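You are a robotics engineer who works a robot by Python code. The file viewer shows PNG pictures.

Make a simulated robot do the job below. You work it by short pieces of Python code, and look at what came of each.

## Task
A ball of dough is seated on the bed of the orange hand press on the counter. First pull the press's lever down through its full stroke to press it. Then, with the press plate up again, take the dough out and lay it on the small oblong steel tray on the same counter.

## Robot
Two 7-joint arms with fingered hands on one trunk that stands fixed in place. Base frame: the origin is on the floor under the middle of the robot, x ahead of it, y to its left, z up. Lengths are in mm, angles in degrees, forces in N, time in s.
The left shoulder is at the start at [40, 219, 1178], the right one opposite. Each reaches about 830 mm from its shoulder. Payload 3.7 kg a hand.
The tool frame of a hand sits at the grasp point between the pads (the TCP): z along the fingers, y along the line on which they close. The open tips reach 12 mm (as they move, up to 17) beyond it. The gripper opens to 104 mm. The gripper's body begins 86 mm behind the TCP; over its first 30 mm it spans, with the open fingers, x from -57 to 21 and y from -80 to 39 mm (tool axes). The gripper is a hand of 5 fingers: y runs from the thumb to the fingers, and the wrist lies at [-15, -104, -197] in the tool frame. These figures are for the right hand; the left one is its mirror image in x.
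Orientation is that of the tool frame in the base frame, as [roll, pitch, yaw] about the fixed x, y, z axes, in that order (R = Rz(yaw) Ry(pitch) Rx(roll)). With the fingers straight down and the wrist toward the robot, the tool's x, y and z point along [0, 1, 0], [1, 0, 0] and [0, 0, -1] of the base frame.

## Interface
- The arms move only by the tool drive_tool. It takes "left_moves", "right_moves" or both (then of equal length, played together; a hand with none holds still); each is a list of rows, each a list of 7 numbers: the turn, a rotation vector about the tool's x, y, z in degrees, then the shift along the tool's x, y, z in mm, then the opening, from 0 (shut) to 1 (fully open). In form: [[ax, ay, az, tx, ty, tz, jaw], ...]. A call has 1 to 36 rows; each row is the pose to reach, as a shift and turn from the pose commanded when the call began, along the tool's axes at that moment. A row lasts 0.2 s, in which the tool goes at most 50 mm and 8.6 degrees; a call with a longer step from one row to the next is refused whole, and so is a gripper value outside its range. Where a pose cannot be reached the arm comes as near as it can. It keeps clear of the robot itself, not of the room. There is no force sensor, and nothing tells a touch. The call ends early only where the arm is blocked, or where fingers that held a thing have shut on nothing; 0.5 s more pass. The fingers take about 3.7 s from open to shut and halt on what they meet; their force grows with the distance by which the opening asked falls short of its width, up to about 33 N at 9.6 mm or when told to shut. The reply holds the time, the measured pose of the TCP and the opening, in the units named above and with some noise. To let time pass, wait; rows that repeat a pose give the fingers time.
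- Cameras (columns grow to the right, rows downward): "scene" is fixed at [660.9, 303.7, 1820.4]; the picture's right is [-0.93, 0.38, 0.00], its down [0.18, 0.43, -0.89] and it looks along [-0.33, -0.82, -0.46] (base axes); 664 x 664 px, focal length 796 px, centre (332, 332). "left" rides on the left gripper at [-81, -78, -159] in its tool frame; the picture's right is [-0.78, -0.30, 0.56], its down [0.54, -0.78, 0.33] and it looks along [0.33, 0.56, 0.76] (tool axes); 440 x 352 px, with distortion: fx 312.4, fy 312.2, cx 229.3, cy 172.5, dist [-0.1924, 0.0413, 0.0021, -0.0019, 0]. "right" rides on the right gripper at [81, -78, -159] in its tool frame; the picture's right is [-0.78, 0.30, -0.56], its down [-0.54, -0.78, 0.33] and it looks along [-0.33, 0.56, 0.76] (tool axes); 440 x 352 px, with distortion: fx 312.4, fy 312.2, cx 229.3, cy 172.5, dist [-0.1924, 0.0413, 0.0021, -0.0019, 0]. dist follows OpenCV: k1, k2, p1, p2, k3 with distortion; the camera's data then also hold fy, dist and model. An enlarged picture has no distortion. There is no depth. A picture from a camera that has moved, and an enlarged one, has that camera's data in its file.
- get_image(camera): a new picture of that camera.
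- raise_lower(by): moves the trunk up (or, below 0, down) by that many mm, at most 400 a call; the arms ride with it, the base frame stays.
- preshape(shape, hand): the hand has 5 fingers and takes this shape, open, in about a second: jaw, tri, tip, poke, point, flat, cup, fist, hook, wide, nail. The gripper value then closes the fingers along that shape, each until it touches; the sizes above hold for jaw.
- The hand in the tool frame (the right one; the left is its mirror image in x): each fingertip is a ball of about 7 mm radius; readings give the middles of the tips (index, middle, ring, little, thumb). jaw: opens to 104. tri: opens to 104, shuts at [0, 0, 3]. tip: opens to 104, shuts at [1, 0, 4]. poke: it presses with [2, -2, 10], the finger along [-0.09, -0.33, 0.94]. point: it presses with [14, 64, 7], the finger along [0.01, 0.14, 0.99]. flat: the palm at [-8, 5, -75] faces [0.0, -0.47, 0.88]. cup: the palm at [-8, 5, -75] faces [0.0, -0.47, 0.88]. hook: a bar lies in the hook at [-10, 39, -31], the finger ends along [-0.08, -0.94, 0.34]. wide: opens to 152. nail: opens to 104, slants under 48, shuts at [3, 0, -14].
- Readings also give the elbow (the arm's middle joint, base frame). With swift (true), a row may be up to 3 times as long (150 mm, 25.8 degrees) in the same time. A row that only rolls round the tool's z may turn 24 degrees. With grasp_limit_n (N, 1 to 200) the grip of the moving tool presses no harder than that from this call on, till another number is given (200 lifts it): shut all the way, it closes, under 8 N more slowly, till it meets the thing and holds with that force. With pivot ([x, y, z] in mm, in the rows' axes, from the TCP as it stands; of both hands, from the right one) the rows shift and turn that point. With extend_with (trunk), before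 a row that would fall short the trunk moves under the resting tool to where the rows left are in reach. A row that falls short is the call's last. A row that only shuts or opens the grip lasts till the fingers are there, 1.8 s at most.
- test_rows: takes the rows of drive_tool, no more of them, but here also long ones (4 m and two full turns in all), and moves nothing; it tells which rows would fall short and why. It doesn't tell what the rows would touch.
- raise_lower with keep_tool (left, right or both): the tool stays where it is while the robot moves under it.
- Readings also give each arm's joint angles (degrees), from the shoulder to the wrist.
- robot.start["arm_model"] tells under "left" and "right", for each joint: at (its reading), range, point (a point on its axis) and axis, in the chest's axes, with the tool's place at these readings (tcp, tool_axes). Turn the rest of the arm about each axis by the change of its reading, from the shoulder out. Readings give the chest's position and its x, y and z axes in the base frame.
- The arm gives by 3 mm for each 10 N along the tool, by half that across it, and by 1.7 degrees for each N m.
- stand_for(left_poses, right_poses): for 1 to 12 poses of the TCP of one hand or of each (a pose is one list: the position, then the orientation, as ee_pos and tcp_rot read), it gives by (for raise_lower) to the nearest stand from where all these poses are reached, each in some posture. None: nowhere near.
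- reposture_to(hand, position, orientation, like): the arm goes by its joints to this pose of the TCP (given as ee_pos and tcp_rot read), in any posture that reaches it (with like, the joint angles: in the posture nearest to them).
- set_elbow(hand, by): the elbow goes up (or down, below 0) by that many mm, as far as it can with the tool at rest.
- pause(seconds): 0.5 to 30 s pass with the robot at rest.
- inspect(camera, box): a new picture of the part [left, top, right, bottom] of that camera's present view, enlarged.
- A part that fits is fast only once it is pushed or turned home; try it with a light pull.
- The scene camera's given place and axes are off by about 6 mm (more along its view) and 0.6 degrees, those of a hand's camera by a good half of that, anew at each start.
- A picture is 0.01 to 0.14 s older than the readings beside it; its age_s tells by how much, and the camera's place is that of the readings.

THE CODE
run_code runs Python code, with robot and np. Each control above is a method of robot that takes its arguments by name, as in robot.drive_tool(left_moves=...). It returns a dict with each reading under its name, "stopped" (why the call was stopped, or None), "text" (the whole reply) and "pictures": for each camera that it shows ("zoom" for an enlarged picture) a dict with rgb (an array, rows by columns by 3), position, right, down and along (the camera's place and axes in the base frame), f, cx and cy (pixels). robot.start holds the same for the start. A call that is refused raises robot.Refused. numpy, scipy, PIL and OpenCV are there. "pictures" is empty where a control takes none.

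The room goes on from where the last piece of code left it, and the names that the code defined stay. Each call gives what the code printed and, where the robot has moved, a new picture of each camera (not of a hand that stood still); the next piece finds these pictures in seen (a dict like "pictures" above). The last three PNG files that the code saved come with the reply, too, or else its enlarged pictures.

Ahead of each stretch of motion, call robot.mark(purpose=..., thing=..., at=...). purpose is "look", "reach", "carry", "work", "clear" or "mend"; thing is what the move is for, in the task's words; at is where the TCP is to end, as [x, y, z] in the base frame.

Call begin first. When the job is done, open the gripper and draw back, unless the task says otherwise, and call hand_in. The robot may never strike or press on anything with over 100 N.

Request:
begin()

```text
The code runs in /workdir/runs/start0.
t: 0.0
left_ee_pos: [294.5, -6.4, 1490.0]
left_tcp_rot: [179.9, 0.1, 90.2]
left_opening: 103.6
left_shape: jaw
left_fingertips: [[-5.6, 57.7, 3.3], [11.8, 59.1, 3.5], [28.1, 60.2, 0.1], [43.1, 56.8, -18.8], [0.6, -59.2, 2.2]]
left_joint angles: [162.3, 2.2, -87.0, 49.4, 116.0, -115.2, 54.1]
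left_elbow: [136.7, 214.2, 1480.7]
right_ee_pos: [245.2, -349.2, 1489.1]
right_tcp_rot: [180.0, -0.1, 90.0]
right_opening: 104.0
right_shape: jaw
right_fingertips: [[6.5, 58.5, 2.2], [-10.4, 59.1, 4.2], [-28.0, 58.9, -0.2], [-43.3, 56.8, -19.7], [0.1, -58.7, 2.0]]
right_joint angles: [12.6, 142.5, 40.1, 63.9, 132.4, -110.8, 11.8]
right_elbow: [-2.2, -403.6, 1434.3]
trunk travel left (down, up): [-415.0, 56.0]
chest position: [0.3, -2.5, 1177.4]
chest axes: [[1.0, 0.0004, 0.0001], [-0.0004, 1.0, 0.0016], [-0.0001, -0.0016, 1.0]]
at 0 s; pictures: scene, right, left
```

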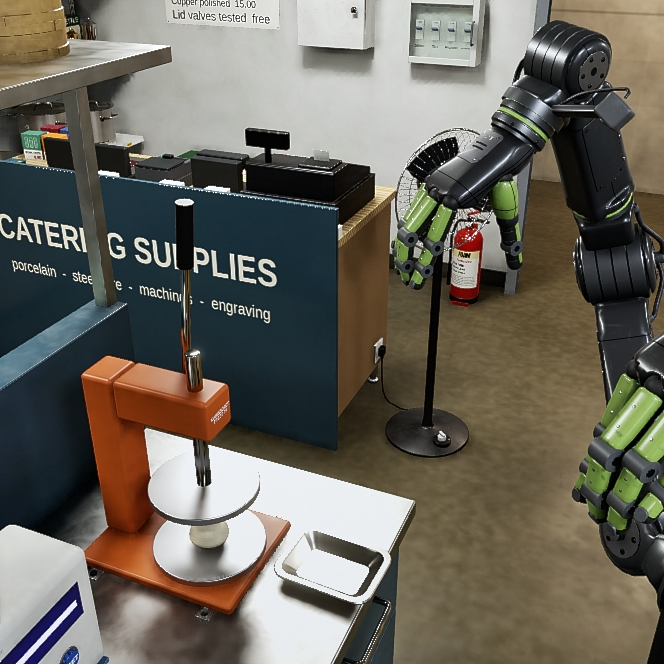

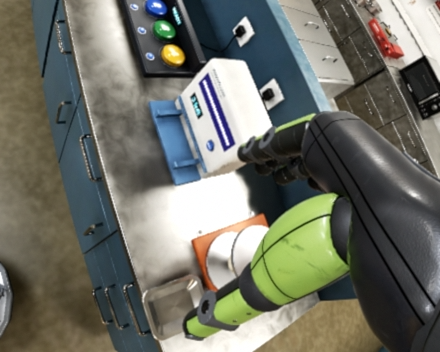

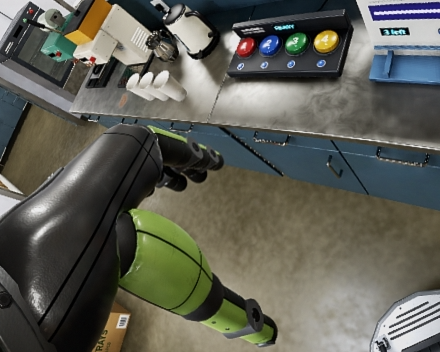

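```python
import json
from PIL import Image
s=robot.start
for k,v in s.items():
    if k not in('pictures','text'): print(k,v)
for c,p in s['pictures'].items():
    print(c,{k:(v if k!='rgb' else v.shape) for k,v in p.items()})
def zoom(cam,box,name):
    r=robot.inspect(camera=cam,box=box)
    p=r['pictures']['zoom']
    Image.fromarray(p['rgb']).save(name)
    print(name,{k:(v if k!='rgb' else v.shape) for k,v in p.items()})
    return p
z1=zoom('scene',[60,330,400,670-6],'z1.png')
z2=zoom('scene',[70,180,330,440],'z2.png')
z3=zoom('right',[120,190,300,350],'z3.png')
```

```text
stopped None
t 0.0
left_ee_pos [294.5, -6.4, 1490.0]
left_tcp_rot [179.9, 0.1, 90.2]
left_opening 103.6
left_shape jaw
left_fingertips [[-5.6, 57.7, 3.3], [11.8, 59.1, 3.5], [28.1, 60.2, 0.1], [43.1, 56.8, -18.8], [0.6, -59.2, 2.2]]
left_joint angles [162.3, 2.2, -87.0, 49.4, 116.0, -115.2, 54.1]
left_elbow [136.7, 214.2, 1480.7]
right_ee_pos [245.2, -349.2, 1489.1]
right_tcp_rot [180.0, -0.1, 90.0]
right_opening 104.0
right_shape jaw
right_fingertips [[6.5, 58.5, 2.2], [-10.4, 59.1, 4.2], [-28.0, 58.9, -0.2], [-43.3, 56.8, -19.7], [0.1, -58.7, 2.0]]
right_joint angles [12.6, 142.5, 40.1, 63.9, 132.4, -110.8, 11.8]
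right_elbow [-2.2, -403.6, 1434.3]
trunk travel left (down, up) [-415.0, 56.0]
chest position [0.3, -2.5, 1177.4]
chest axes [[1.0, 0.0004, 0.0001], [-0.0004, 1.0, 0.0016], [-0.0001, -0.0016, 1.0]]
arm_model {'left': {'at': [162.34, 2.23, -87.03, 49.43, 116.05, -115.16, 54.12], 'range': [[-66.0, 170.0], [-23.0, 147.0], [-147.0, 147.0], [2.0, 144.0], [-164.0, 164.0], [-115.0, 115.0], [-172.0, 172.0]], 'point': [[40.2, 152.5, 0.3], [40.2, 221.0, 0.2], [69.0, 224.9, 90.8], [135.6, 213.9, 303.3], [156.5, 158.9, 378.9], [190.1, 13.2, 510.4], [223.2, 13.1, 466.5]], 'axis': [[0.0, -1.0, 0.0016], [-0.9528, 0.0005, 0.3035], [-0.3032, -0.0404, -0.9521], [0.9522, -0.0522, -0.3011], [-0.1687, 0.7317, -0.6604], [-0.647, -0.5877, -0.4859], [-0.6014, 0.0015, 0.799]], 'slides': [False, False, False, False, False, False, False], 'tcp': [294.4, -2.2, 313.2], 'tool_axes': [[-0.0007, 1.0, -0.0024], [1.0, 0.0007, -0.0006], [-0.0006, -0.0024, -1.0]]}, 'right': {'at': [12.6, 142.49, 40.1, 63.91, 132.41, -110.77, 11.79], 'range': [[-66.0, 170.0], [-23.0, 147.0], [-147.0, 147.0], [2.0, 144.0], [-164.0, 164.0], [-115.0, 115.0], [-172.0, 172.0]], 'point': [[40.2, -148.7, 0.8], [40.2, -217.3, 0.9], [23.7, -275.1, 74.7], [-1.5, -399.8, 257.8], [38.1, -397.1, 345.0], [141.2, -358.8, 511.0], [174.3, -358.9, 467.1]], 'axis': [[0.0, -1.0, 0.0016], [-0.9759, -0.0003, -0.218], [-0.173, -0.6076, 0.7752], [-0.7301, 0.6073, 0.3132], [0.5177, 0.1924, 0.8337], [0.1631, -0.9787, 0.1246], [0.6017, -0.0014, -0.7987]], 'slides': [False, False, False, False, False, False, False], 'tcp': [245.6, -344.2, 313.7], 'tool_axes': [[0.0, 1.0, -0.0018], [1.0, 0.0, -0.0001], [-0.0001, -0.0018, -1.0]]}}
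scene {'position': array([ 660.9,  303.7, 1820.4]), 'right': array([-0.9262,  0.3772,  0.    ]), 'down': array([ 0.1752,  0.4303, -0.8855]), 'along': array([-0.334 , -0.8201, -0.4646]), 'f': 796.0, 'cx': 332.0, 'cy': 332.0, 'age_s': 0.028, 'rgb': (664, 664, 3)}
right {'position': array([ 167.4, -268.5, 1647.8]), 'right': array([ 0.2968, -0.7771,  0.555 ]), 'down': array([-0.7776, -0.534 , -0.3319]), 'along': array([ 0.5543, -0.3331, -0.7627]), 'f': 312.4, 'cx': 229.3, 'cy': 172.5, 'fy': 312.2, 'dist': array([-0.1924,  0.0413,  0.0021, -0.0019,  0.    ]), 'model': 'radial', 'age_s': 0.045, 'rgb': (352, 440, 3)}
left {'position': array([ 214.9,  -88.2, 1649.1]), 'right': array([-0.2975, -0.7759, -0.5564]), 'down': array([-0.7759,  0.536 , -0.3326]), 'along': array([ 0.5563,  0.3327, -0.7615]), 'f': 312.4, 'cx': 229.3, 'cy': 172.5, 'fy': 312.2, 'dist': array([-0.1924,  0.0413,  0.0021, -0.0019,  0.    ]), 'model': 'radial', 'age_s': 0.042, 'rgb': (352, 440, 3)}
z1.png {'position': array([ 660.9,  303.7, 1820.4]), 'right': array([-0.9262,  0.3772,  0.    ]), 'down': array([ 0.1752,  0.4303, -0.8855]), 'along': array([-0.334 , -0.8201, -0.4646]), 'f': 1554.5, 'cx': 531.2, 'cy': 15.6, 'age_s': 0.028, 'rgb': (664, 664, 3)}
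z2.png {'position': array([ 660.9,  303.7, 1820.4]), 'right': array([-0.9262,  0.3772,  0.    ]), 'down': array([ 0.1752,  0.4303, -0.8855]), 'along': array([-0.334 , -0.8201, -0.4646]), 'f': 2032.8, 'cx': 669.1, 'cy': 388.2, 'age_s': 0.028, 'rgb': (664, 664, 3)}
z3.png {'position': array([ 167.4, -268.5, 1647.8]), 'right': array([ 0.2968, -0.7771,  0.555 ]), 'down': array([-0.7776, -0.534 , -0.3319]), 'along': array([ 0.5543, -0.3331, -0.7627]), 'f': 620.8, 'cx': 262.3, 'cy': -35.0, 'age_s': 0.045, 'rgb': (351, 440, 3)}
at 0 s; pictures: z1.png, z2.png, z3.png
```

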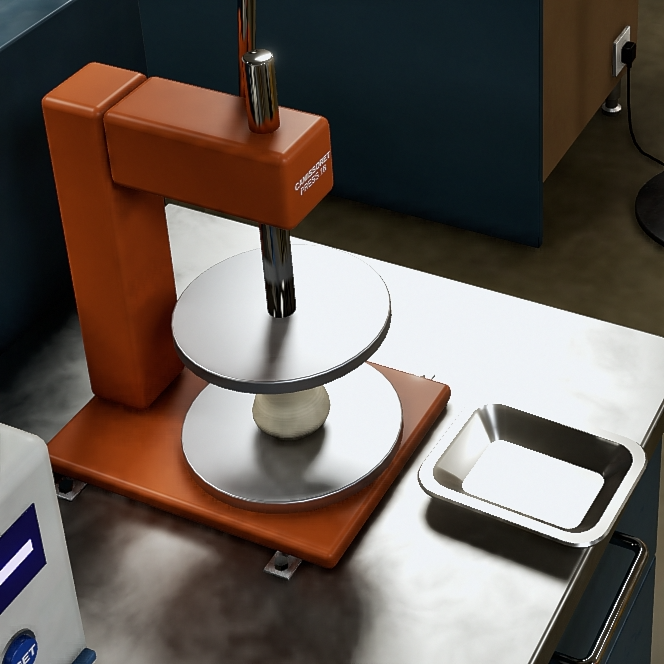

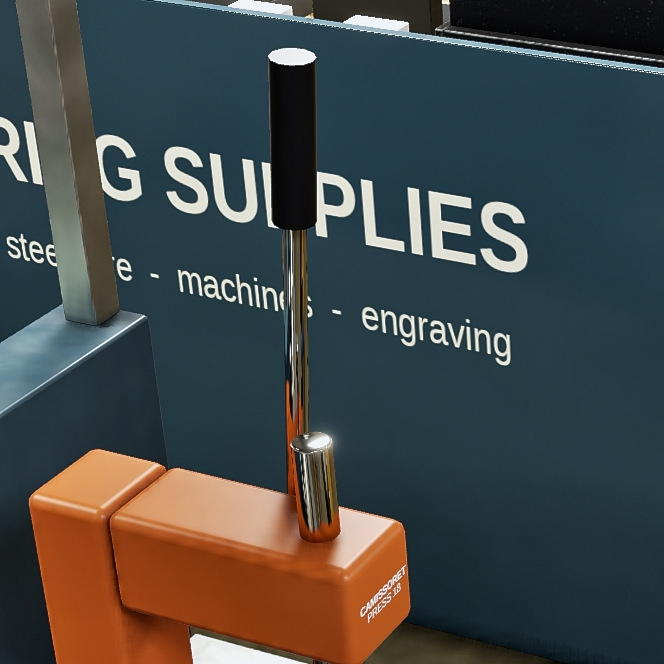

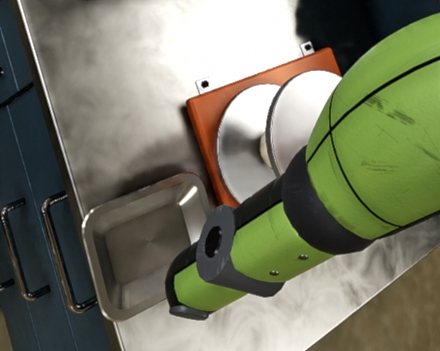

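```python
import cv2
from scipy.spatial.transform import Rotation as Rot
def ray(p,u,v):
    if 'dist' in p and p.get('dist') is not None and np.any(np.array(p['dist'])!=0):
        K=np.array([[p['f'],0,p['cx']],[0,p.get('fy',p['f']),p['cy']],[0,0,1]])
        x,y=cv2.undistortPoints(np.array([[[u,v]]],float),K,np.array(p['dist']))[0,0]
    else:
        x=(u-p['cx'])/p['f']; y=(v-p['cy'])/p.get('fy',p['f'])
    d=np.array(p['along'])+x*np.array(p['right'])+y*np.array(p['down'])
    return np.array(p['position'],float), d/np.linalg.norm(d)
def proj(p,P):
    P=np.atleast_2d(P)-p['position']
    X=np.c_[P@p['right'],P@p['down'],P@p['along']]
    K=np.array([[p['f'],0,p['cx']],[0,p.get('fy',p['f']),p['cy']],[0,0,1]])
    d=np.array(p['dist']) if p.get('dist') is not None else np.zeros(5)
    return cv2.projectPoints(X,np.zeros(3),np.zeros(3),K,d)[0][:,0]
def tri(*rays):
    A=np.zeros((3,3));b=np.zeros(3)
    for o,d in rays:
        M=np.eye(3)-np.outer(d,d);A+=M;b+=M@o
    P=np.linalg.solve(A,b)
    return P,[round(float(np.linalg.norm(np.cross(P-o,d))),1) for o,d in rays]
def onplane(r,ax,val):
    o,d=r; return o+d*(val-o[ax])/d[ax]
def big(p,name,k=2):
    im=Image.fromarray(p['rgb']); im.resize((im.width*k,im.height*k),Image.LANCZOS).save(name)
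np.set_printoptions(precision=1,suppress=True)
z4=zoom('right',[180,200,280,280],'z4.png'); big(z4,'z4.png')
z5=zoom('right',[130,265,230,345],'z5.png'); big(z5,'z5.png')
z6=zoom('scene',[70,500,250,660],'z6.png')
```

```text
z4.png {'position': array([ 167.4, -268.5, 1647.8]), 'right': array([ 0.3, -0.8,  0.6]), 'down': array([-0.8, -0.5, -0.3]), 'along': array([ 0.6, -0.3, -0.8]), 'f': 1320.3, 'cx': 216.1, 'cy': -116.3, 'age_s': 0.045, 'rgb': (351, 440, 3)}
z5.png {'position': array([ 167.4, -268.5, 1647.8]), 'right': array([ 0.3, -0.8,  0.6]), 'down': array([-0.8, -0.5, -0.3]), 'along': array([ 0.6, -0.3, -0.8]), 'f': 1179.2, 'cx': 420.8, 'cy': -355.0, 'age_s': 0.045, 'rgb': (351, 440, 3)}
z6.png {'position': array([ 660.9,  303.7, 1820.4]), 'right': array([-0.9,  0.4,  0. ]), 'down': array([ 0.2,  0.4, -0.9]), 'along': array([-0.3, -0.8, -0.5]), 'f': 2936.3, 'cx': 966.5, 'cy': -560.7, 'age_s': 0.028, 'rgb': (664, 664, 3)}
at 0 s; pictures: z4.png, z5.png, z6.png
```

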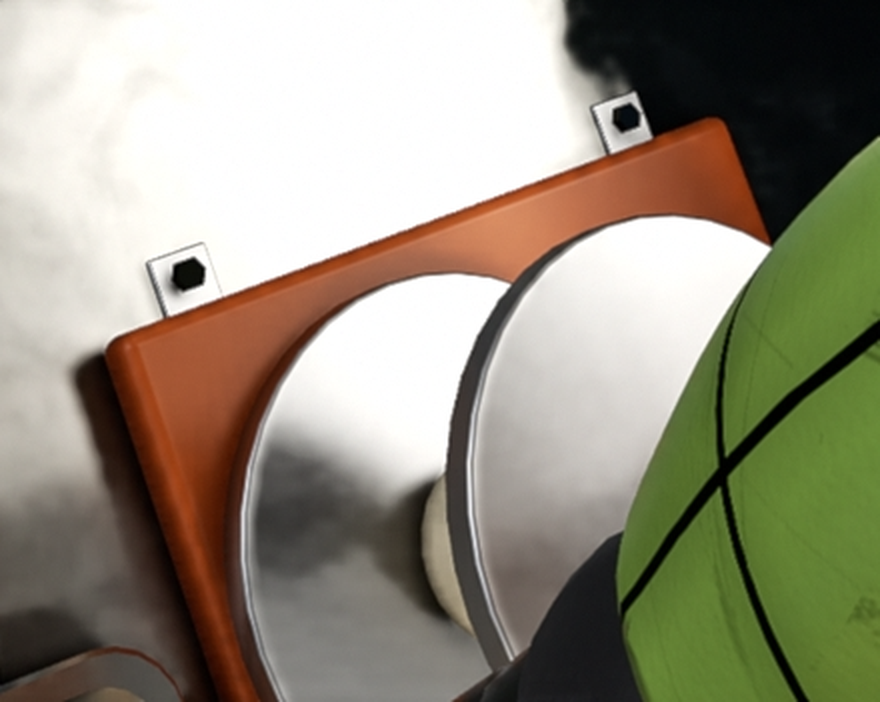

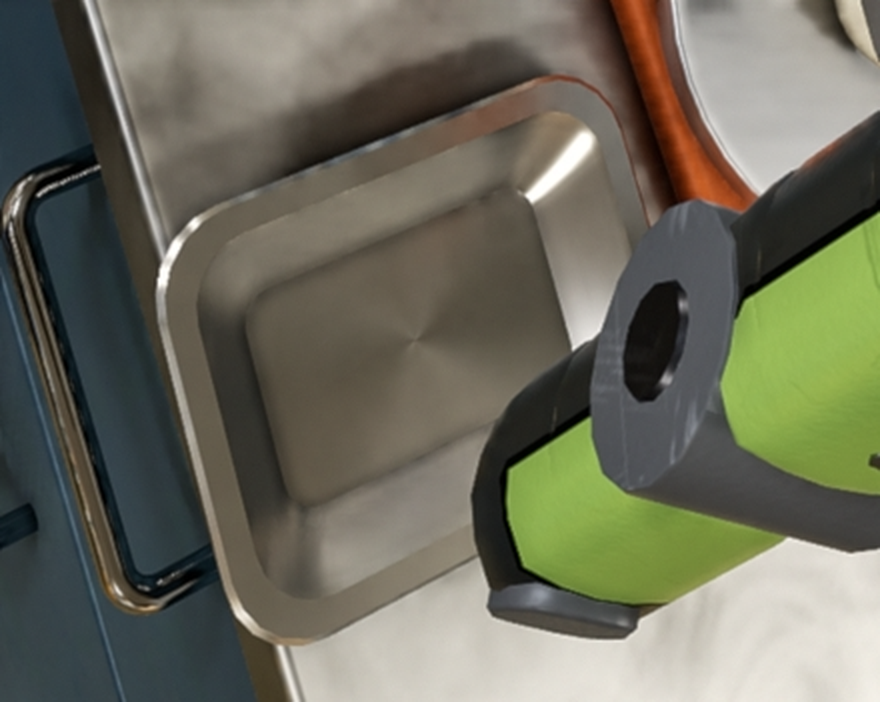

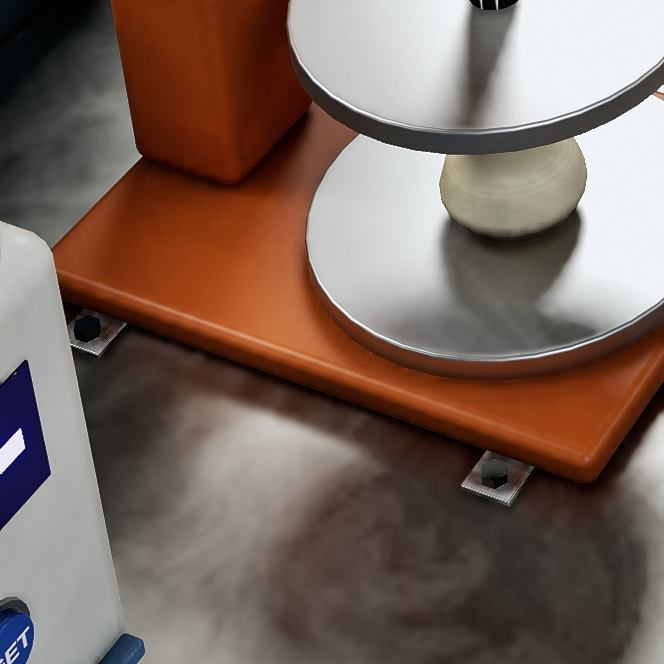

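```python
np.set_printoptions(precision=2,suppress=True)
S=robot.start['pictures']['scene']
for n,a,b in [('bolt1',(495,470),(189,273)),('bolt2',(87,324),(627,117)),('tabc1',(509,503),(147,262)),('tabc2',(461,486),(204,242)),('tab2c',(98,355),(591,106)),('basecorner',(590,465),(118,345)),('basecorner2',(52,262),(718,121))]:
    print(n,tri(ray(z6,*a),ray(z4,b[0]/2,b[1]/2)))
print('tray c',tri(ray(z1,533,485),ray(z5,414/2,343/2)))
z7=zoom('scene',[260,490,420,650],'z7.png')
z8=zoom('scene',[140,440,280,590],'z8.png')
z9=zoom('scene',[130,335,245,450],'z9.png')
```

```text
bolt1 (array([ 507.15, -595.56,  862.59]), [1.8, 1.8])
bolt2 (array([ 654.59, -743.6 ,  863.59]), [2.9, 2.9])
tabc1 (array([ 505.29, -581.96,  856.6 ]), [1.4, 1.4])
tabc2 (array([ 521.85, -598.51,  856.77]), [1.2, 1.2])
tab2c (array([ 652.78, -729.42,  858.03]), [2.3, 2.3])
basecorner (array([ 470.54, -579.13,  867.39]), [1.4, 1.4])
basecorner2 (array([ 664.86, -772.79,  879.45]), [1.6, 1.6])
tray c (array([ 288.02, -606.93,  853.58]), [0.4, 0.4])
z7.png {'position': array([ 660.9,  303.7, 1820.4]), 'right': array([-0.93,  0.38,  0.  ]), 'down': array([ 0.18,  0.43, -0.89]), 'along': array([-0.33, -0.82, -0.46]), 'f': 3303.3, 'cx': 298.8, 'cy': -655.7, 'age_s': 0.028, 'rgb': (664, 664, 3)}
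z8.png {'position': array([ 660.9,  303.7, 1820.4]), 'right': array([-0.93,  0.38,  0.  ]), 'down': array([ 0.18,  0.43, -0.89]), 'along': array([-0.33, -0.82, -0.46]), 'f': 3523.5, 'cx': 872.1, 'cy': -478.1, 'age_s': 0.028, 'rgb': (664, 664, 3)}
z9.png {'position': array([ 660.9,  303.7, 1820.4]), 'right': array([-0.93,  0.38,  0.  ]), 'down': array([ 0.18,  0.43, -0.89]), 'along': array([-0.33, -0.82, -0.46]), 'f': 4595.9, 'cx': 1166.3, 'cy': -17.3, 'age_s': 0.028, 'rgb': (664, 664, 3)}
at 0 s; pictures: z7.png, z8.png, z9.png
```

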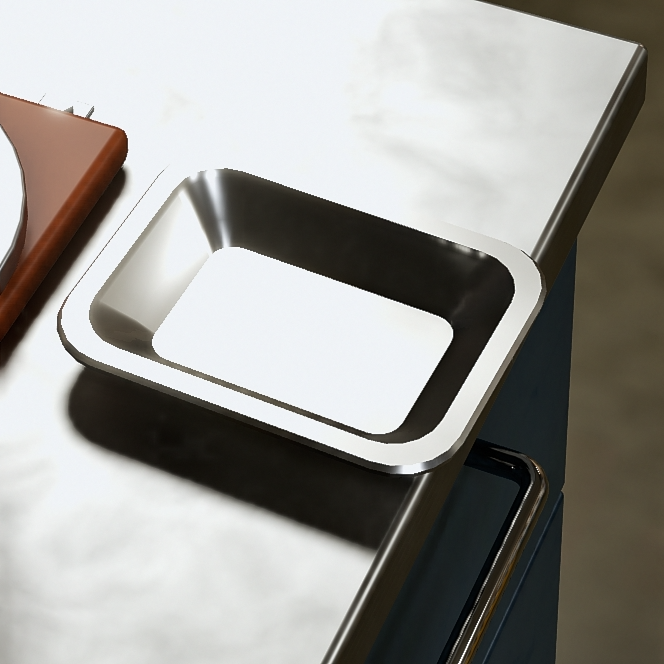

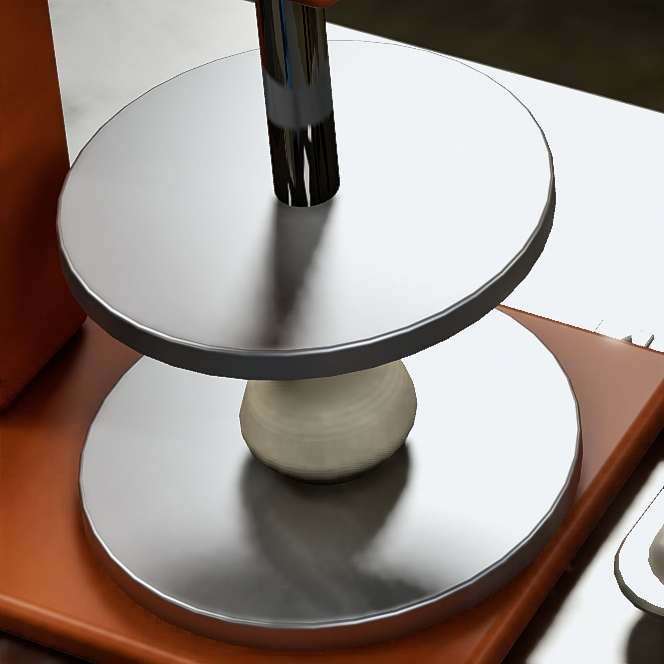

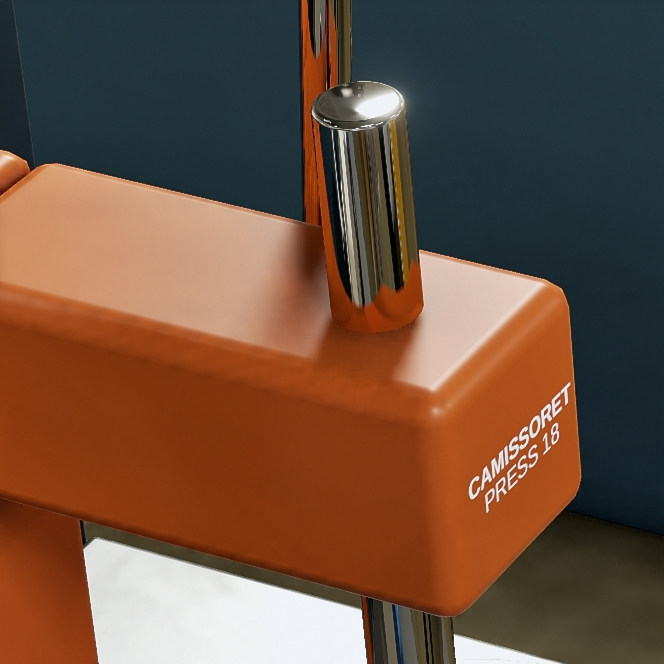

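```python
from scipy.optimize import least_squares
def fitcirc(obs,x0):
    def res(x):
        return [np.linalg.norm(onplane(ray(p,u,v),2,x[2])[:2]-x[:2])-x[3] for p,u,v in obs]
    r=least_squares(res,x0); return r.x,np.round(r.fun,1)
bed=[(z8,*q) for q in [(82,478),(100,540),(170,598),(300,626),(420,608),(520,553),(578,450),(560,370),(520,322),(100,400),(135,357)]]+[(z4,a/2,b/2) for a,b in [(450,274),(380,287),(300,355),(256,460),(246,560),(262,650),(500,281)]]
print('bed',fitcirc(bed,[450,-700,890,90]))
pl=[(z8,*q) for q in [(60,220),(80,277),(160,332),(280,351),(400,331),(500,272),(552,180),(520,105),(440,57),(350,41),(200,63),(110,118)]]+[(z4,a/2,b/2) for a,b in [(660,215),(590,235),(520,305),(478,410),(472,500),(490,600),(740,230)]]
print('plate',fitcirc(pl,[450,-700,980,90]))
for n,q in [('counter corner',(643,45)),('edge',(325,660)),('edge far',(478,1))]:
    print(n,onplane(ray(z7,*q),2,854))
for n,q in [('base FR',(z7,125,135)),('base FL',(z6,590,465)),('base BL',(z6,52,262))]:
    print(n,onplane(ray(*q),2,874))
for q in [(222,245),(150,350),(392,440),(460,322)]:
    print('tray floor',onplane(ray(z7,*q),2,855))
```

```text
bed (array([ 463.93, -725.53,  884.6 ,   95.04]), array([-1.1, -0.8, -1.1, -0.6,  0.8,  1.2, -1.1, -2.1, -0. ,  1.3,  2.3,
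       -0.7,  1. ,  1.2,  0.2,  0.6,  0.6, -1.7]))
plate (array([ 464.38, -723.88, 1008.12,   89.4 ]), array([-0.5, -0.4, -0.6, -0.4,  0.1, -1.3, -0.9, -1.7, -1. ,  0.2,  2.4,
        0.8, -0.4,  0.4,  0.4,  1.3,  1.6,  1.6, -1.6]))
counter corner [  78.27 -717.63  854.  ]
edge [ 339.79 -459.83  854.  ]
edge far [ 133.81 -773.51  854.  ]
base FR [ 320.52 -727.17  874.  ]
base FL [ 472.53 -574.51  874.  ]
base BL [ 665.61 -781.22  874.  ]
tray floor [ 298.97 -669.21  855.  ]
tray floor [ 346.72 -624.74  855.  ]
tray floor [ 276.41 -545.1   855.  ]
tray floor [ 226.03 -592.15  855.  ]
at 0 s; pictures: none, as the robot has not moved
```

```python
C=np.array([464,-724.6,0]); F=np.array([-1,1,0])/2**.5; L=np.array([1,1,0])/2**.5; Z=np.array([0,0,1.])
def toP(P): P=np.array(P)-C; return np.array([P@F,P@L,P[2]])
def frP(f,l,z): return C+f*F+l*L+z*Z
def onL(r,l):
    o,d=r; return toP(o+d*(l-(o-C)@L)/(d@L))
print('ram top',onL(ray(z9,358,103),0)); print('head top',onL(ray(z9,376,308),0)); print('plate top',onL(ray(z8,307,188),0))
zt=onL(ray(z9,376,308),0)[2]
for q in [(440,405),(565,283),(45,163),(0,290)]: print('head corner',toP(onplane(ray(z9,*q),2,zt)))
print('head bottom',onL(ray(z9,455,620),35))
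print('dough',onL(ray(z8,328,412),0), 177/3523.5*np.linalg.norm(frP(0,0,900)-S['position']))
for l in (-40,-50,-60,-70):
    print(l,[onL(ray(z2,*q),l) for q in [(292,57),(294.5,224),(297,430)]], onL(ray(z9,328,222),l))
print('tray',toP([287,-607,855]))
za=zoom('scene',[130,185,240,295],'za.png')
zb=zoom('right',[220,150,400,300],'zb.png');big(zb,'zb.png')
big(robot.start['pictures']['right'],'r.png',2)
```

```text
ram top [  -1.48   -0.   1246.69]
head top [  -1.84   -0.   1185.08]
plate top [  -1.08   -0.   1006.68]
head corner [  37.71   33.88 1185.08]
head corner [  37.61  -30.23 1185.08]
head corner [-126.53  -30.09 1185.08]
head corner [ -98.06   30.75 1185.08]
head bottom [  37.31   35.   1119.41]
dough [ -1.04   0.   900.13] 70.02766734954919
-40 [array([ -18.06,  -40.  , 1463.65]), array([ -26.49,  -40.  , 1363.14]), array([ -38.4 ,  -40.  , 1226.01])] [ -41.99  -40.   1180.16]
-50 [array([ -24.75,  -50.  , 1459.72]), array([ -33.27,  -50.  , 1358.09]), array([ -45.31,  -50.  , 1219.46])] [ -48.94  -50.   1173.09]
-60 [array([ -31.43,  -60.  , 1455.78]), array([ -40.04,  -60.  , 1353.05]), array([ -52.22,  -60.  , 1212.9 ])] [ -55.89  -60.   1166.03]
-70 [array([ -38.12,  -70.  , 1451.84]), array([ -46.82,  -70.  , 1348.  ]), array([ -59.13,  -70.  , 1206.34])] [ -62.84  -70.   1158.96]
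tray [208.31 -42.   855.  ]
za.png {'position': array([ 660.9,  303.7, 1820.4]), 'right': array([-0.93,  0.38,  0.  ]), 'down': array([ 0.18,  0.43, -0.89]), 'along': array([-0.33, -0.82, -0.46]), 'f': 4804.8, 'cx': 1219.3, 'cy': 887.3, 'age_s': 0.028, 'rgb': (664, 664, 3)}
zb.png {'position': array([ 167.4, -268.5, 1647.8]), 'right': array([ 0.3 , -0.78,  0.56]), 'down': array([-0.78, -0.53, -0.33]), 'along': array([ 0.55, -0.33, -0.76]), 'f': 663.7, 'cx': 28.8, 'cy': 51.5, 'age_s': 0.045, 'rgb': (351, 440, 3)}
at 0 s; pictures: za.png, zb.png, r.png
```

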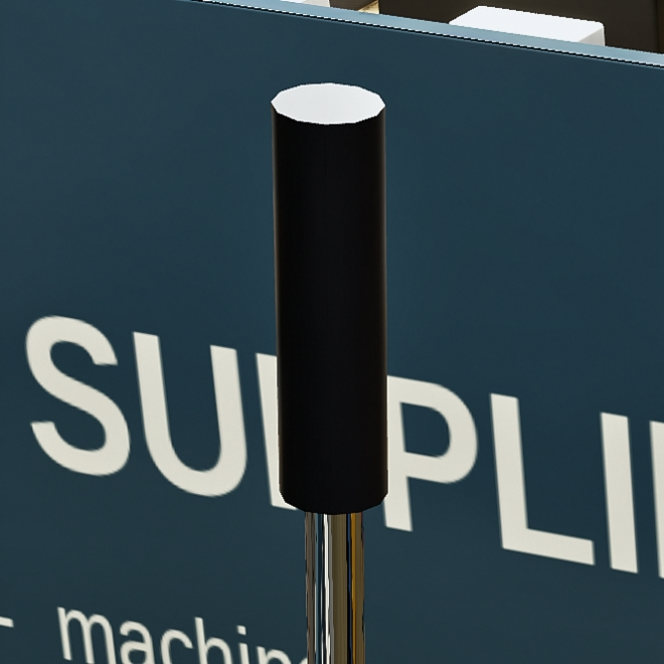

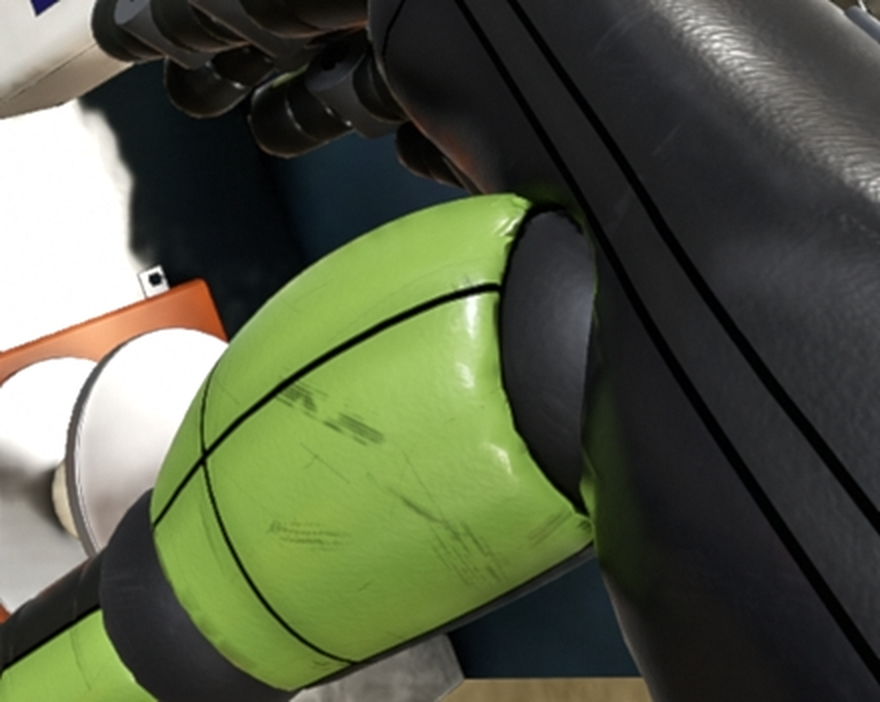

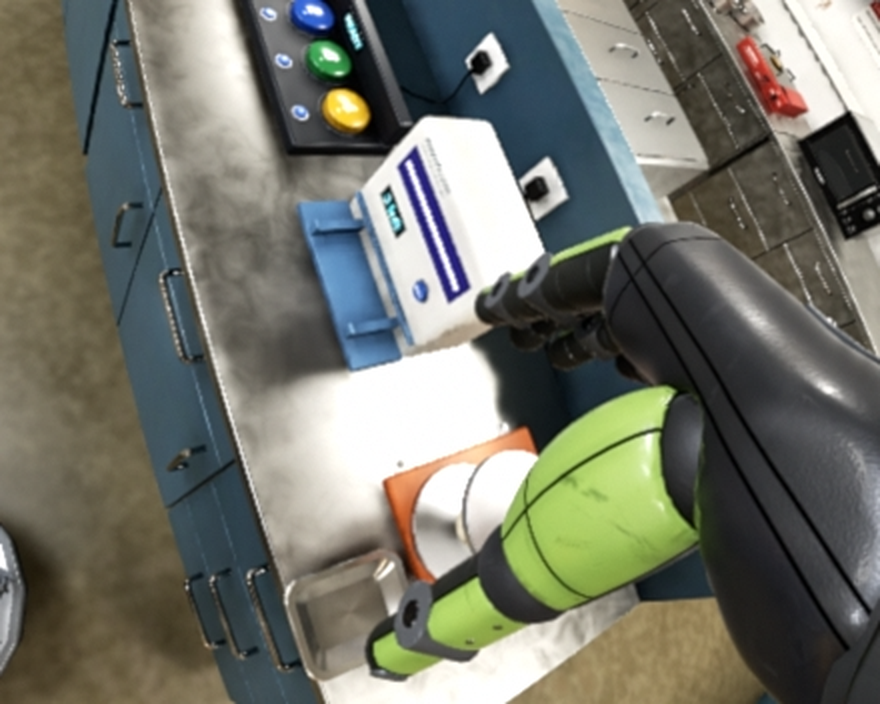

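```python
AM=robot.start['arm_model']
CH=np.array(robot.start['chest position']); CA=np.array(robot.start['chest axes']).T
def fk(q,hand='right',dz=0,full=False):
    m=AM[hand]; R=np.eye(3); t=np.zeros(3); pts=[];axs=[]
    for i in range(7):
        p=np.array(m['point'][i]); a=np.array(m['axis'][i]); a=a/np.linalg.norm(a)
        pts.append(R@p+t); axs.append(R@a)
        Ri=cv2.Rodrigues(a*np.radians(q[i]-m['at'][i]))[0]
        t=R@(p-Ri@p)+t; R=R@Ri
    P=CA@(R@np.array(m['tcp'])+t)+CH+dz*Z; Rt=CA@R@np.array(m['tool_axes']).T
    if full: return P,Rt,[CA@p+CH+dz*Z for p in pts],[CA@a for a in axs]
    return P,Rt
def ik(P,R,q0,hand='right',dz=0,it=60,w=0.15):
    rg=np.array(AM[hand]['range']); mid=rg.mean(1); hw=(rg[:,1]-rg[:,0])/2
    q=np.array(q0,float)
    for k in range(it):
        p,r,pts,axs=fk(q,hand,dz,True)
        e=np.r_[(P-p)/300,cv2.Rodrigues(R@r.T)[0].ravel()]
        J=np.array([np.r_[np.cross(a,p-pp)/300,a] for a,pp in zip(axs,pts)]).T
        Ji=J.T@np.linalg.inv(J@J.T+1e-3*np.eye(6))
        g=-((q-mid)/hw)**5*w*(k<it-8)
        dq=Ji@e+(np.eye(7)-Ji@J)@g
        n=np.abs(dq).max()
        if n>0.3: dq*=0.3/n
        q=np.clip(q+np.degrees(dq),rg[:,0],rg[:,1])
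    p,r=fk(q,hand,dz)
    return q,np.linalg.norm(P-p),np.degrees(np.linalg.norm(cv2.Rodrigues(R@r.T)[0])),np.min(np.minimum(q-rg[:,0],rg[:,1]-q))
q0=np.array(robot.start['right_joint angles'])
print(fk(q0))
PIV=np.array([-50,-50,1152.])
def lever_pose(th,psi,r=265,sgn=1,bar=np.array([-10,39,-31.]),piv=None):
    piv=PIV if piv is None else piv
    t=np.radians(th); u=np.cos(t)*F+np.sin(t)*Z; m=np.sin(t)*F-np.cos(t)*Z  # m: pull direction
    p=np.radians(psi)
    x=sgn*u; z=np.cos(p)*L*sgn+np.sin(p)*m; y=np.cross(z,x)
    R=np.c_[x,y,z]
    return frP(*piv)+r*u-R@bar,R
import time
t0=time.time()
for sgn in (1,-1):
  for dz in (0,-150):
    for psi in (-60,-30,0,30):
        q=q0;out=[]
        for th in (85,65,45,25,5,-15):
            P,R=lever_pose(th,psi,sgn=sgn)
            q,ep,er,mg=ik(P,R,q,dz=dz,it=40); out.append(f'{ep:.0f}/{er:.0f}/{mg:.0f}')
            if th==85: qa=q
        print(sgn,dz,psi,out,qa.round(),q.round())
print(time.time()-t0)
zc=zoom('scene',[380,10,664,300],'zc.png')
zd=zoom('scene',[500,330,664,600],'zd.png')
```

```text
(array([ 245.91, -347.13, 1490.58]), array([[ 0.,  1., -0.],
       [ 1., -0., -0.],
       [-0., -0., -1.]]))
1 0 -60 ['0/0/27', '0/0/44', '0/0/32', '0/0/38', '0/0/43', '8/2/0'] [-14. 103.  40.  71.  28. -45. 145.] [ 32.  33.  47.  32.   6. 115. 103.]
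1 0 -30 ['0/0/48', '0/0/55', '0/0/42', '0/0/45', '0/0/21', '50/17/0'] [  6.  99.  26.  58. 104. -29.  68.] [  32.   43.   73.   20.  137. -115.  -80.]
1 0 0 ['40/2/5', '0/0/38', '0/0/38', '0/0/27', '0/0/13', '62/17/0'] [-32. 109.  55.  19. 159. -68.  17.] [  25.   59.   54.   11.  130. -115. -100.]
1 0 30 ['182/23/0', '96/16/0', '353/76/0', '388/100/0', '419/111/0', '428/94/0'] [ -50.  116.   53.    2.  164. -103.   -1.] [ -66.  147.   87.    2.  137. -115. -172.]
1 -150 -60 ['0/0/16', '0/0/25', '0/0/40', '0/0/35', '0/0/48', '0/0/29'] [-22. 131.  35.  32.  71. -34. 119.] [31. 31. 46. 65.  6. 86. 99.]
1 -150 -30 ['20/1/2', '318/118/0', '337/144/0', '456/173/0', '456/151/0', '511/126/0'] [-30. 130.  64.   4. 128. -48.  43.] [ -18.  147.  100.    2.  144. -115. -172.]
1 -150 0 ['101/6/0', '8/0/14', '0/0/30', '0/0/40', '0/0/22', '0/0/4'] [-31. 126.  54.   2. 164. -74.  22.] [  28.   53.   65.   50.  133. -111.  -66.]
1 -150 30 ['215/17/0', '128/8/0', '47/4/0', '380/56/0', '390/76/0', '416/92/0'] [ -34.  125.   55.    2.  164. -102.    8.] [ -66.  147.   90.    2.  153. -115. -172.]
-1 0 -60 ['0/0/44', '0/0/49', '0/0/36', '0/0/41', '0/0/42', '40/10/0'] [ 10. 103.  17.  64.  62. -27. -67.] [ 28.  42.  45.  22.   2. 115. -77.]
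-1 0 -30 ['0/0/30', '0/0/43', '0/0/25', '0/0/1', '60/16/0', '2/1/0'] [ -9. 117.  15.  68.  28. -55. -12.] [  22.   36.   20.   43. -133. -115.   94.]
-1 0 0 ['0/0/11', '0/0/16', '21/5/0', '113/29/0', '51/7/0', '64/22/0'] [-41. 136.  21.  38.  42. -75.  -6.] [ -66.  147.  -15.   66.   95. -115.  162.]
-1 0 30 ['60/6/0', '40/17/0', '236/151/0', '33/77/0', '25/47/0', '15/23/0'] [-65. 147.   5.   2.  69. -87. -13.] [ -62.  143.   -4.   83.   90. -113. -172.]
-1 -150 -60 ['9/0/12', '0/0/51', '0/0/44', '0/0/38', '0/0/51', '0/0/24'] [ -27.  129.   58.   14.  102.  -37. -111.] [ 19.  42.  46.  61.   8.  91. -81.]
-1 -150 -30 ['0/0/10', '0/0/33', '0/0/40', '0/0/33', '0/0/44', '0/0/18'] [-29. 137.  33.  21.  61. -42. -48.] [  16.   47.   18.   71. -126.  -97.   74.]
-1 -150 0 ['50/2/1', '0/0/12', '0/0/7', '14/4/0', '83/22/0', '169/42/0'] [-38. 146.   3.  19.  66. -63. -22.] [ -66.  114.   44.   84.  -18. -115.   93.]
-1 -150 30 ['140/6/0', '77/2/0', '329/148/2', '72/114/0', '56/62/0', '15/36/0'] [-52. 147.  -0.   2.  72. -85. -24.] [ -38.  147.  -15.   89.   87. -115. -172.]
1.2979707717895508
zc.png {'position': array([ 660.9,  303.7, 1820.4]), 'right': array([-0.93,  0.38,  0.  ]), 'down': array([ 0.18,  0.43, -0.89]), 'along': array([-0.33, -0.82, -0.46]), 'f': 1822.5, 'cx': -96.2, 'cy': 737.3, 'age_s': 0.028, 'rgb': (664, 664, 3)}
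zd.png {'position': array([ 660.9,  303.7, 1820.4]), 'right': array([-0.93,  0.38,  0.  ]), 'down': array([ 0.18,  0.43, -0.89]), 'along': array([-0.33, -0.82, -0.46]), 'f': 1957.5, 'cx': -152.5, 'cy': 4.9, 'age_s': 0.028, 'rgb': (664, 664, 3)}
at 0 s; pictures: zc.png, zd.png
```

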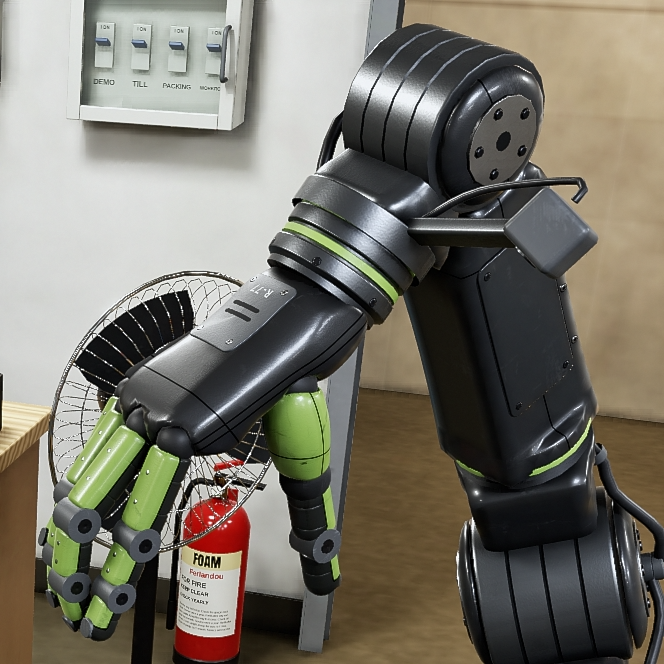

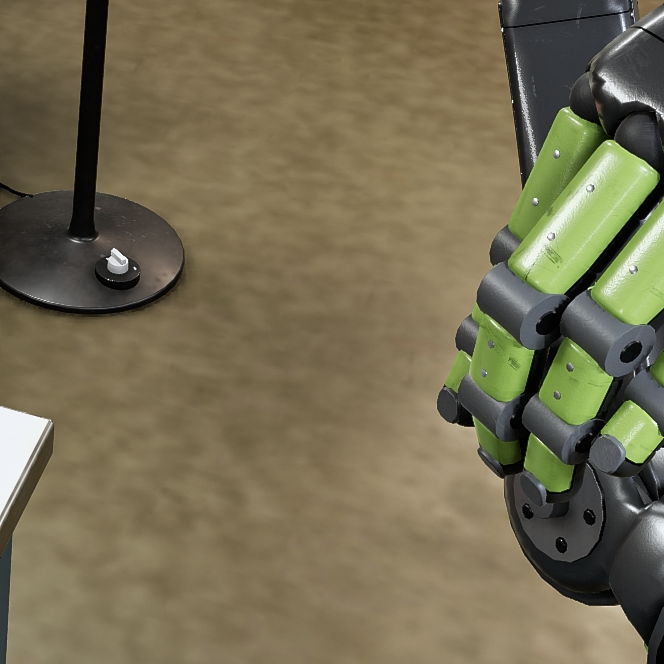

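```python
def lever_pose(th,psi,r=265,lag=0,yaw=0,bar=np.array([-10,39,-31.]),piv=None):
    piv=PIV if piv is None else piv
    t=np.radians(th); u=np.cos(t)*F+np.sin(t)*Z; m=np.sin(t)*F-np.cos(t)*Z
    p=np.radians(psi)
    x=u; z=np.cos(p)*L+np.sin(p)*m; y=np.cross(z,x)
    R=np.c_[x,y,z]
    R=Rot.from_rotvec(L*np.radians(lag)).as_matrix()@Rot.from_rotvec(m*np.radians(yaw)).as_matrix()@R
    return frP(*piv)+r*u-R@bar,R
for dz in (0,-80):
  for psi1,lag1,yaw1 in [(0,0,0),(20,0,0),(40,0,0),(20,10,0),(20,0,10),(20,10,10),(40,10,10),(60,0,10)]:
    q=np.array([6,99,26,58,104,-29,68.]);out=[]
    for th in np.arange(85,-26,-5):
        s=min(1,(85-th)/85)
        P,R=lever_pose(th,-25+s*(psi1+25),lag=lag1*s,yaw=yaw1*s)
        q,ep,er,mg=ik(P,R,q,dz=dz,it=30)
        if th in(85,45,20,0,-25):
            pts=fk(q,dz=dz,full=True)[2]
            out.append(f'{th}:{ep:.0f}/{mg:.0f} w{pts[5][2]:.0f} e{pts[3][2]:.0f}')
    print(dz,psi1,lag1,yaw1,out,q.round())
```

```text
0 0 0 0 ['85:0/48 w1394 e1239', '45:0/48 w1210 e1000', '20:0/27 w1091 e958', '0:0/8 w1009 e963', '-25:37/2 w921 e1024'] [   9.   58.   34.   19.  162. -111. -109.]
0 20 0 0 ['85:0/48 w1394 e1239', '45:0/39 w1227 e1026', '20:0/20 w1134 e993', '0:0/6 w1074 e1003', '-25:22/0 w982 e1063'] [  13.   66.   24.   15.  147. -115. -122.]
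0 40 0 0 ['85:0/48 w1394 e1239', '45:0/30 w1246 e1059', '20:0/12 w1184 e1045', '0:0/6 w1149 e1054', '-25:0/3 w1039 e1044'] [  -3.   62.   53.   37.  124. -112. -114.]
0 20 10 0 ['85:0/48 w1394 e1239', '45:0/40 w1236 e1026', '20:0/22 w1139 e986', '0:0/10 w1074 e992', '-25:44/0 w971 e1079'] [  26.   67.   19.    3.  140. -115. -116.]
0 20 0 10 ['85:0/48 w1394 e1239', '45:0/40 w1236 e1026', '20:0/25 w1142 e982', '0:0/16 w1074 e974', '-25:16/0 w956 e1030'] [  11.   58.   52.   22.  128. -115. -118.]
0 20 10 10 ['85:0/48 w1394 e1239', '45:0/41 w1246 e1028', '20:0/27 w1151 e979', '0:0/18 w1081 e969', '-25:0/1 w957 e1000'] [   6.   52.   62.   34.  125. -114. -102.]
0 40 10 10 ['85:0/48 w1394 e1239', '45:0/32 w1265 e1060', '20:0/18 w1200 e1031', '0:0/14 w1155 e1026', '-25:0/13 w1029 e1001'] [ -10.   53.   65.   54.  122. -102.  -96.]
0 60 0 10 ['85:0/48 w1394 e1239', '45:0/23 w1280 e1098', '20:0/9 w1248 e1090', '0:0/11 w1224 e1070', '-25:0/22 w1092 e1004'] [-21.  51.  71.  71. 111. -93. -95.]
-80 0 0 0 ['85:0/27 w1394 e1227', '45:0/56 w1210 e971', '20:0/31 w1091 e916', '0:0/14 w1009 e904', '-25:23/0 w910 e970'] [  18.   62.   34.   22.  158. -115. -103.]
-80 20 0 0 ['85:0/27 w1394 e1227', '45:0/45 w1227 e1001', '20:0/22 w1134 e955', '0:0/9 w1074 e950', '-25:33/0 w971 e1002'] [  20.   68.   38.   21.  136. -115. -109.]
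-80 40 0 0 ['85:0/27 w1394 e1227', '45:0/36 w1246 e1039', '20:0/12 w1184 e1013', '0:0/5 w1149 e1010', '-25:0/5 w1039 e984'] [  -6.   66.   60.   46.  127. -110. -101.]
-80 20 10 0 ['85:0/27 w1394 e1227', '45:0/46 w1236 e1004', '20:0/24 w1139 e949', '0:0/12 w1074 e939', '-25:10/0 w966 e972'] [  10.   63.   51.   32.  135. -115.  -94.]
-80 20 0 10 ['85:0/27 w1394 e1227', '45:0/46 w1236 e1004', '20:0/27 w1142 e945', '0:0/18 w1074 e923', '-25:0/3 w956 e936'] [   8.   55.   64.   43.  128. -112.  -99.]
-80 20 10 10 ['85:0/27 w1394 e1227', '45:0/46 w1246 e1008', '20:0/28 w1151 e944', '0:0/20 w1081 e918', '-25:0/8 w957 e920'] [   5.   52.   67.   50.  128. -107.  -87.]
-80 40 10 10 ['85:0/27 w1394 e1227', '45:0/38 w1265 e1044', '20:0/17 w1200 e1001', '0:0/12 w1155 e984', '-25:0/14 w1029 e941'] [ -11.   57.   70.   61.  123. -101.  -84.]
-80 60 0 10 ['85:0/27 w1394 e1227', '45:0/32 w1280 e1095', '20:0/5 w1248 e1065', '0:0/5 w1224 e1033', '-25:0/20 w1092 e955'] [-22.  58.  77.  73. 112. -95. -85.]
at 0 s; pictures: none, as the robot has not moved
```

```python
from scipy.spatial.transform import Slerp
def Rof(rpy): return Rot.from_euler('xyz',rpy,degrees=True).as_matrix()
cam0=robot.start['pictures']['right']
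P0=np.array(robot.start['right_ee_pos']);R0=Rof(robot.start['right_tcp_rot'])
CT={k:R0.T@cam0[k] for k in('right','down','along')}; CT['position']=np.array([81,-78,-159.])
def cam_at(P,R):
    c={k:v for k,v in cam0.items() if k!='rgb'}
    for k in('right','down','along'): c[k]=R@CT[k]
    c['position']=P+R@CT['position']; return c
Pg,Rg=lever_pose(85,-25)
print(toP(Pg),np.degrees(Rot.from_matrix(R0.T@Rg).as_rotvec()))
sl=Slerp([0,1],Rot.from_matrix([R0,Rg]))
for s_,pp in [(0.5,(240,-10,1450)),(0.6,(200,-30,1440)),(0.7,(180,-40,1430)),(0.8,(160,-50,1425)),(0.6,(200,-70,1430)),(0.7,(200,-70,1420))]:
    R=sl(s_).as_matrix();P=frP(*pp);c=cam_at(P,R)
    print(s_,pp,toP(c['position']),proj(c,[frP(-25,-50,1460),frP(-33,-50,1358),frP(*PIV),frP(0,0,900)]).round().tolist(), ik(P,R,q0)[0].round())
```

```text
[  -3.87   -5.42 1424.01] [-58.27  76.57  50.05]
0.5 (240, -10, 1450) [ 352.17  -88.77 1588.35] [[368.0, 88.0], [357.0, 157.0], [338.0, 249.0], [292.0, 328.0]] [ 35. 110.  26.  65. 111. -90.  30.]
0.6 (200, -30, 1440) [ 316.59 -120.84 1566.81] [[325.0, 78.0], [332.0, 154.0], [338.0, 254.0], [310.0, 345.0]] [ 41. 103.  23.  64. 106. -85.  34.]
0.7 (180, -40, 1430) [ 302.25 -140.4  1543.58] [[290.0, 73.0], [315.0, 149.0], [346.0, 253.0], [337.0, 352.0]] [ 57.  92.  20.  69.  91. -86.  43.]
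0.8 (160, -50, 1425) [ 288.94 -157.11 1524.13] [[255.0, 81.0], [298.0, 153.0], [354.0, 253.0], [367.0, 357.0]] [ 46.  83.  41.  73.  79. -87.  50.]
0.6 (200, -70, 1430) [ 316.59 -160.84 1556.81] [[290.0, 72.0], [302.0, 146.0], [315.0, 246.0], [292.0, 338.0]] [ 46. 104.  21.  58. 106. -89.  28.]
0.7 (200, -70, 1420) [ 322.25 -170.4  1533.58] [[266.0, 67.0], [293.0, 139.0], [328.0, 240.0], [324.0, 340.0]] [ 57.  88.  32.  70.  83. -97.  41.]
at 0 s; pictures: none, as the robot has not moved
```

```python
mask=np.zeros((352,440),np.uint8)
cv2.fillPoly(mask,[np.array([(236,148),(270,125),(318,110),(360,115),(440,175),(440,352),(375,352),(352,280),(320,292),(270,305),(235,330),(190,342),(180,322),(205,290),(240,272),(265,228),(305,197),(322,190),(280,187),(250,172)])],1)
dt=cv2.distanceTransform(np.pad(1-mask,1),cv2.DIST_L2,3)[1:-1,1:-1]
def vis(c,P):
    if (P-c['position'])@c['along']<50: return 0
    u,v=proj(c,P)[0]
    return dt[int(v),int(u)] if 0<=u<440 and 0<=v<352 else 0
Ppre=Pg+Rg@np.array([0,39,-70])
rng=np.random.default_rng(0);best=[]
ang=lambda A,B:np.degrees(np.linalg.norm(cv2.Rodrigues(A.T@B)[0]))
for i in range(12000):
    R=sl(rng.uniform(0.2,1)).as_matrix()@cv2.Rodrigues(rng.normal(size=3)*0.3)[0]
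    pp=(rng.uniform(100,320),rng.uniform(-160,40),rng.uniform(1330,1480));P=frP(*pp);c=cam_at(P,R)
    if toP(c['position'])[1]>-80: continue
    if min(vis(c,frP(*PIV)),vis(c,frP(-33,-50,1358)))<18: continue
    cost=(ang(R0,R)+ang(R,Rg)-ang(R0,Rg))*4+np.linalg.norm(P-P0)+np.linalg.norm(P-Ppre)-np.linalg.norm(P0-Ppre)
    best.append((cost,pp,R))
best.sort(key=lambda b:b[0]);print(toP(Ppre))
for cost,pp,R in best[:8]:
    c=cam_at(frP(*pp),R);print(round(cost),np.round(pp),Rot.from_matrix(R).as_euler('xyz',degrees=True).round(),round(ang(R0,R)),round(ang(R,Rg)),toP(c['position']).round(),proj(c,[frP(-25,-50,1460),frP(-33,-50,1358),frP(*PIV)]).round().tolist(),ik(frP(*pp),R,q0))
```

```text
[  -9.61  -85.35 1424.52]
35 [ 116. -105. 1469.] [162. -24.  71.] 37 73 [ 235. -139. 1619.] [[255.0, 121.0], [232.0, 187.0], [206.0, 264.0]] (array([-11.54, 129.87,  32.61,   4.21, 134.12, -94.13, -22.81]), np.float64(60.03855992779508), np.float64(6.964157831220276), np.float64(2.207196388556312))
40 [ 144.  -77. 1424.] [125. -53.  78.] 80 35 [ 305. -150. 1505.] [[235.0, 128.0], [260.0, 207.0], [296.0, 323.0]] (array([ 47.64,  80.83,  43.63,  74.5 ,  71.07, -82.99,  32.16]), np.float64(2.604892696897332e-13), np.float64(0.0), np.float64(32.01179872322062))
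41 [ 261.   31. 1451.] [-151.  -81.    8.] 97 21 [ 352. -103. 1559.] [[307.0, -25.0], [355.0, 36.0], [415.0, 123.0]] (array([ 47.68,  85.1 ,  38.68,  94.02,  85.84, -95.78,  89.69]), np.float64(1.1368683772161603e-13), np.float64(0.0), np.float64(19.219561037598694))
44 [ 108. -106. 1454.] [157. -25.  64.] 45 67 [ 241. -128. 1595.] [[229.0, 115.0], [211.0, 189.0], [191.0, 276.0]] (array([ -1.24, 124.13,  31.34,  19.19, 123.03, -83.55, -11.17]), np.float64(31.75650599798503), np.float64(3.4267463076704603), np.float64(17.188733853924695))
48 [ 111. -120. 1452.] [132. -61.  73.] 83 27 [ 260. -204. 1547.] [[196.0, 159.0], [234.0, 229.0], [288.0, 325.0]] (array([ 28.8 , 101.84,  36.58,  44.76, 100.61, -71.37,  26.11]), np.float64(3.595093471822542e-13), np.float64(0.0), np.float64(42.755958948060865))
54 [ 171.  -98. 1434.] [175. -46.  48.] 63 50 [ 260. -154. 1597.] [[234.0, 42.0], [247.0, 116.0], [263.0, 203.0]] (array([  1.7 , 122.02,  47.98,  16.67, 105.13, -99.71,  12.83]), np.float64(2.1510793002492313e-06), np.float64(0.0), np.float64(14.670829174876332))
54 [ 149. -106. 1461.] [127. -64.  73.] 89 24 [ 307. -180. 1548.] [[209.0, 159.0], [247.0, 224.0], [301.0, 316.0]] (array([ 62.66,  90.38,  22.49,  68.24,  75.46, -79.25,  44.22]), np.float64(1.6077746776921858e-13), np.float64(0.0), np.float64(35.748091716230434))
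54 [ 120.  -80. 1370.] [174. -25.  62.] 38 74 [ 212.  -99. 1541.] [[316.0, 7.0], [279.0, 103.0], [240.0, 202.0]] (array([ -7.95, 121.62,  32.11,  19.19, 120.88, -94.27, -10.69]), np.float64(17.212745421122918), np.float64(1.98810655948442), np.float64(17.188733853924695))
at 0 s; pictures: none, as the robot has not moved
```

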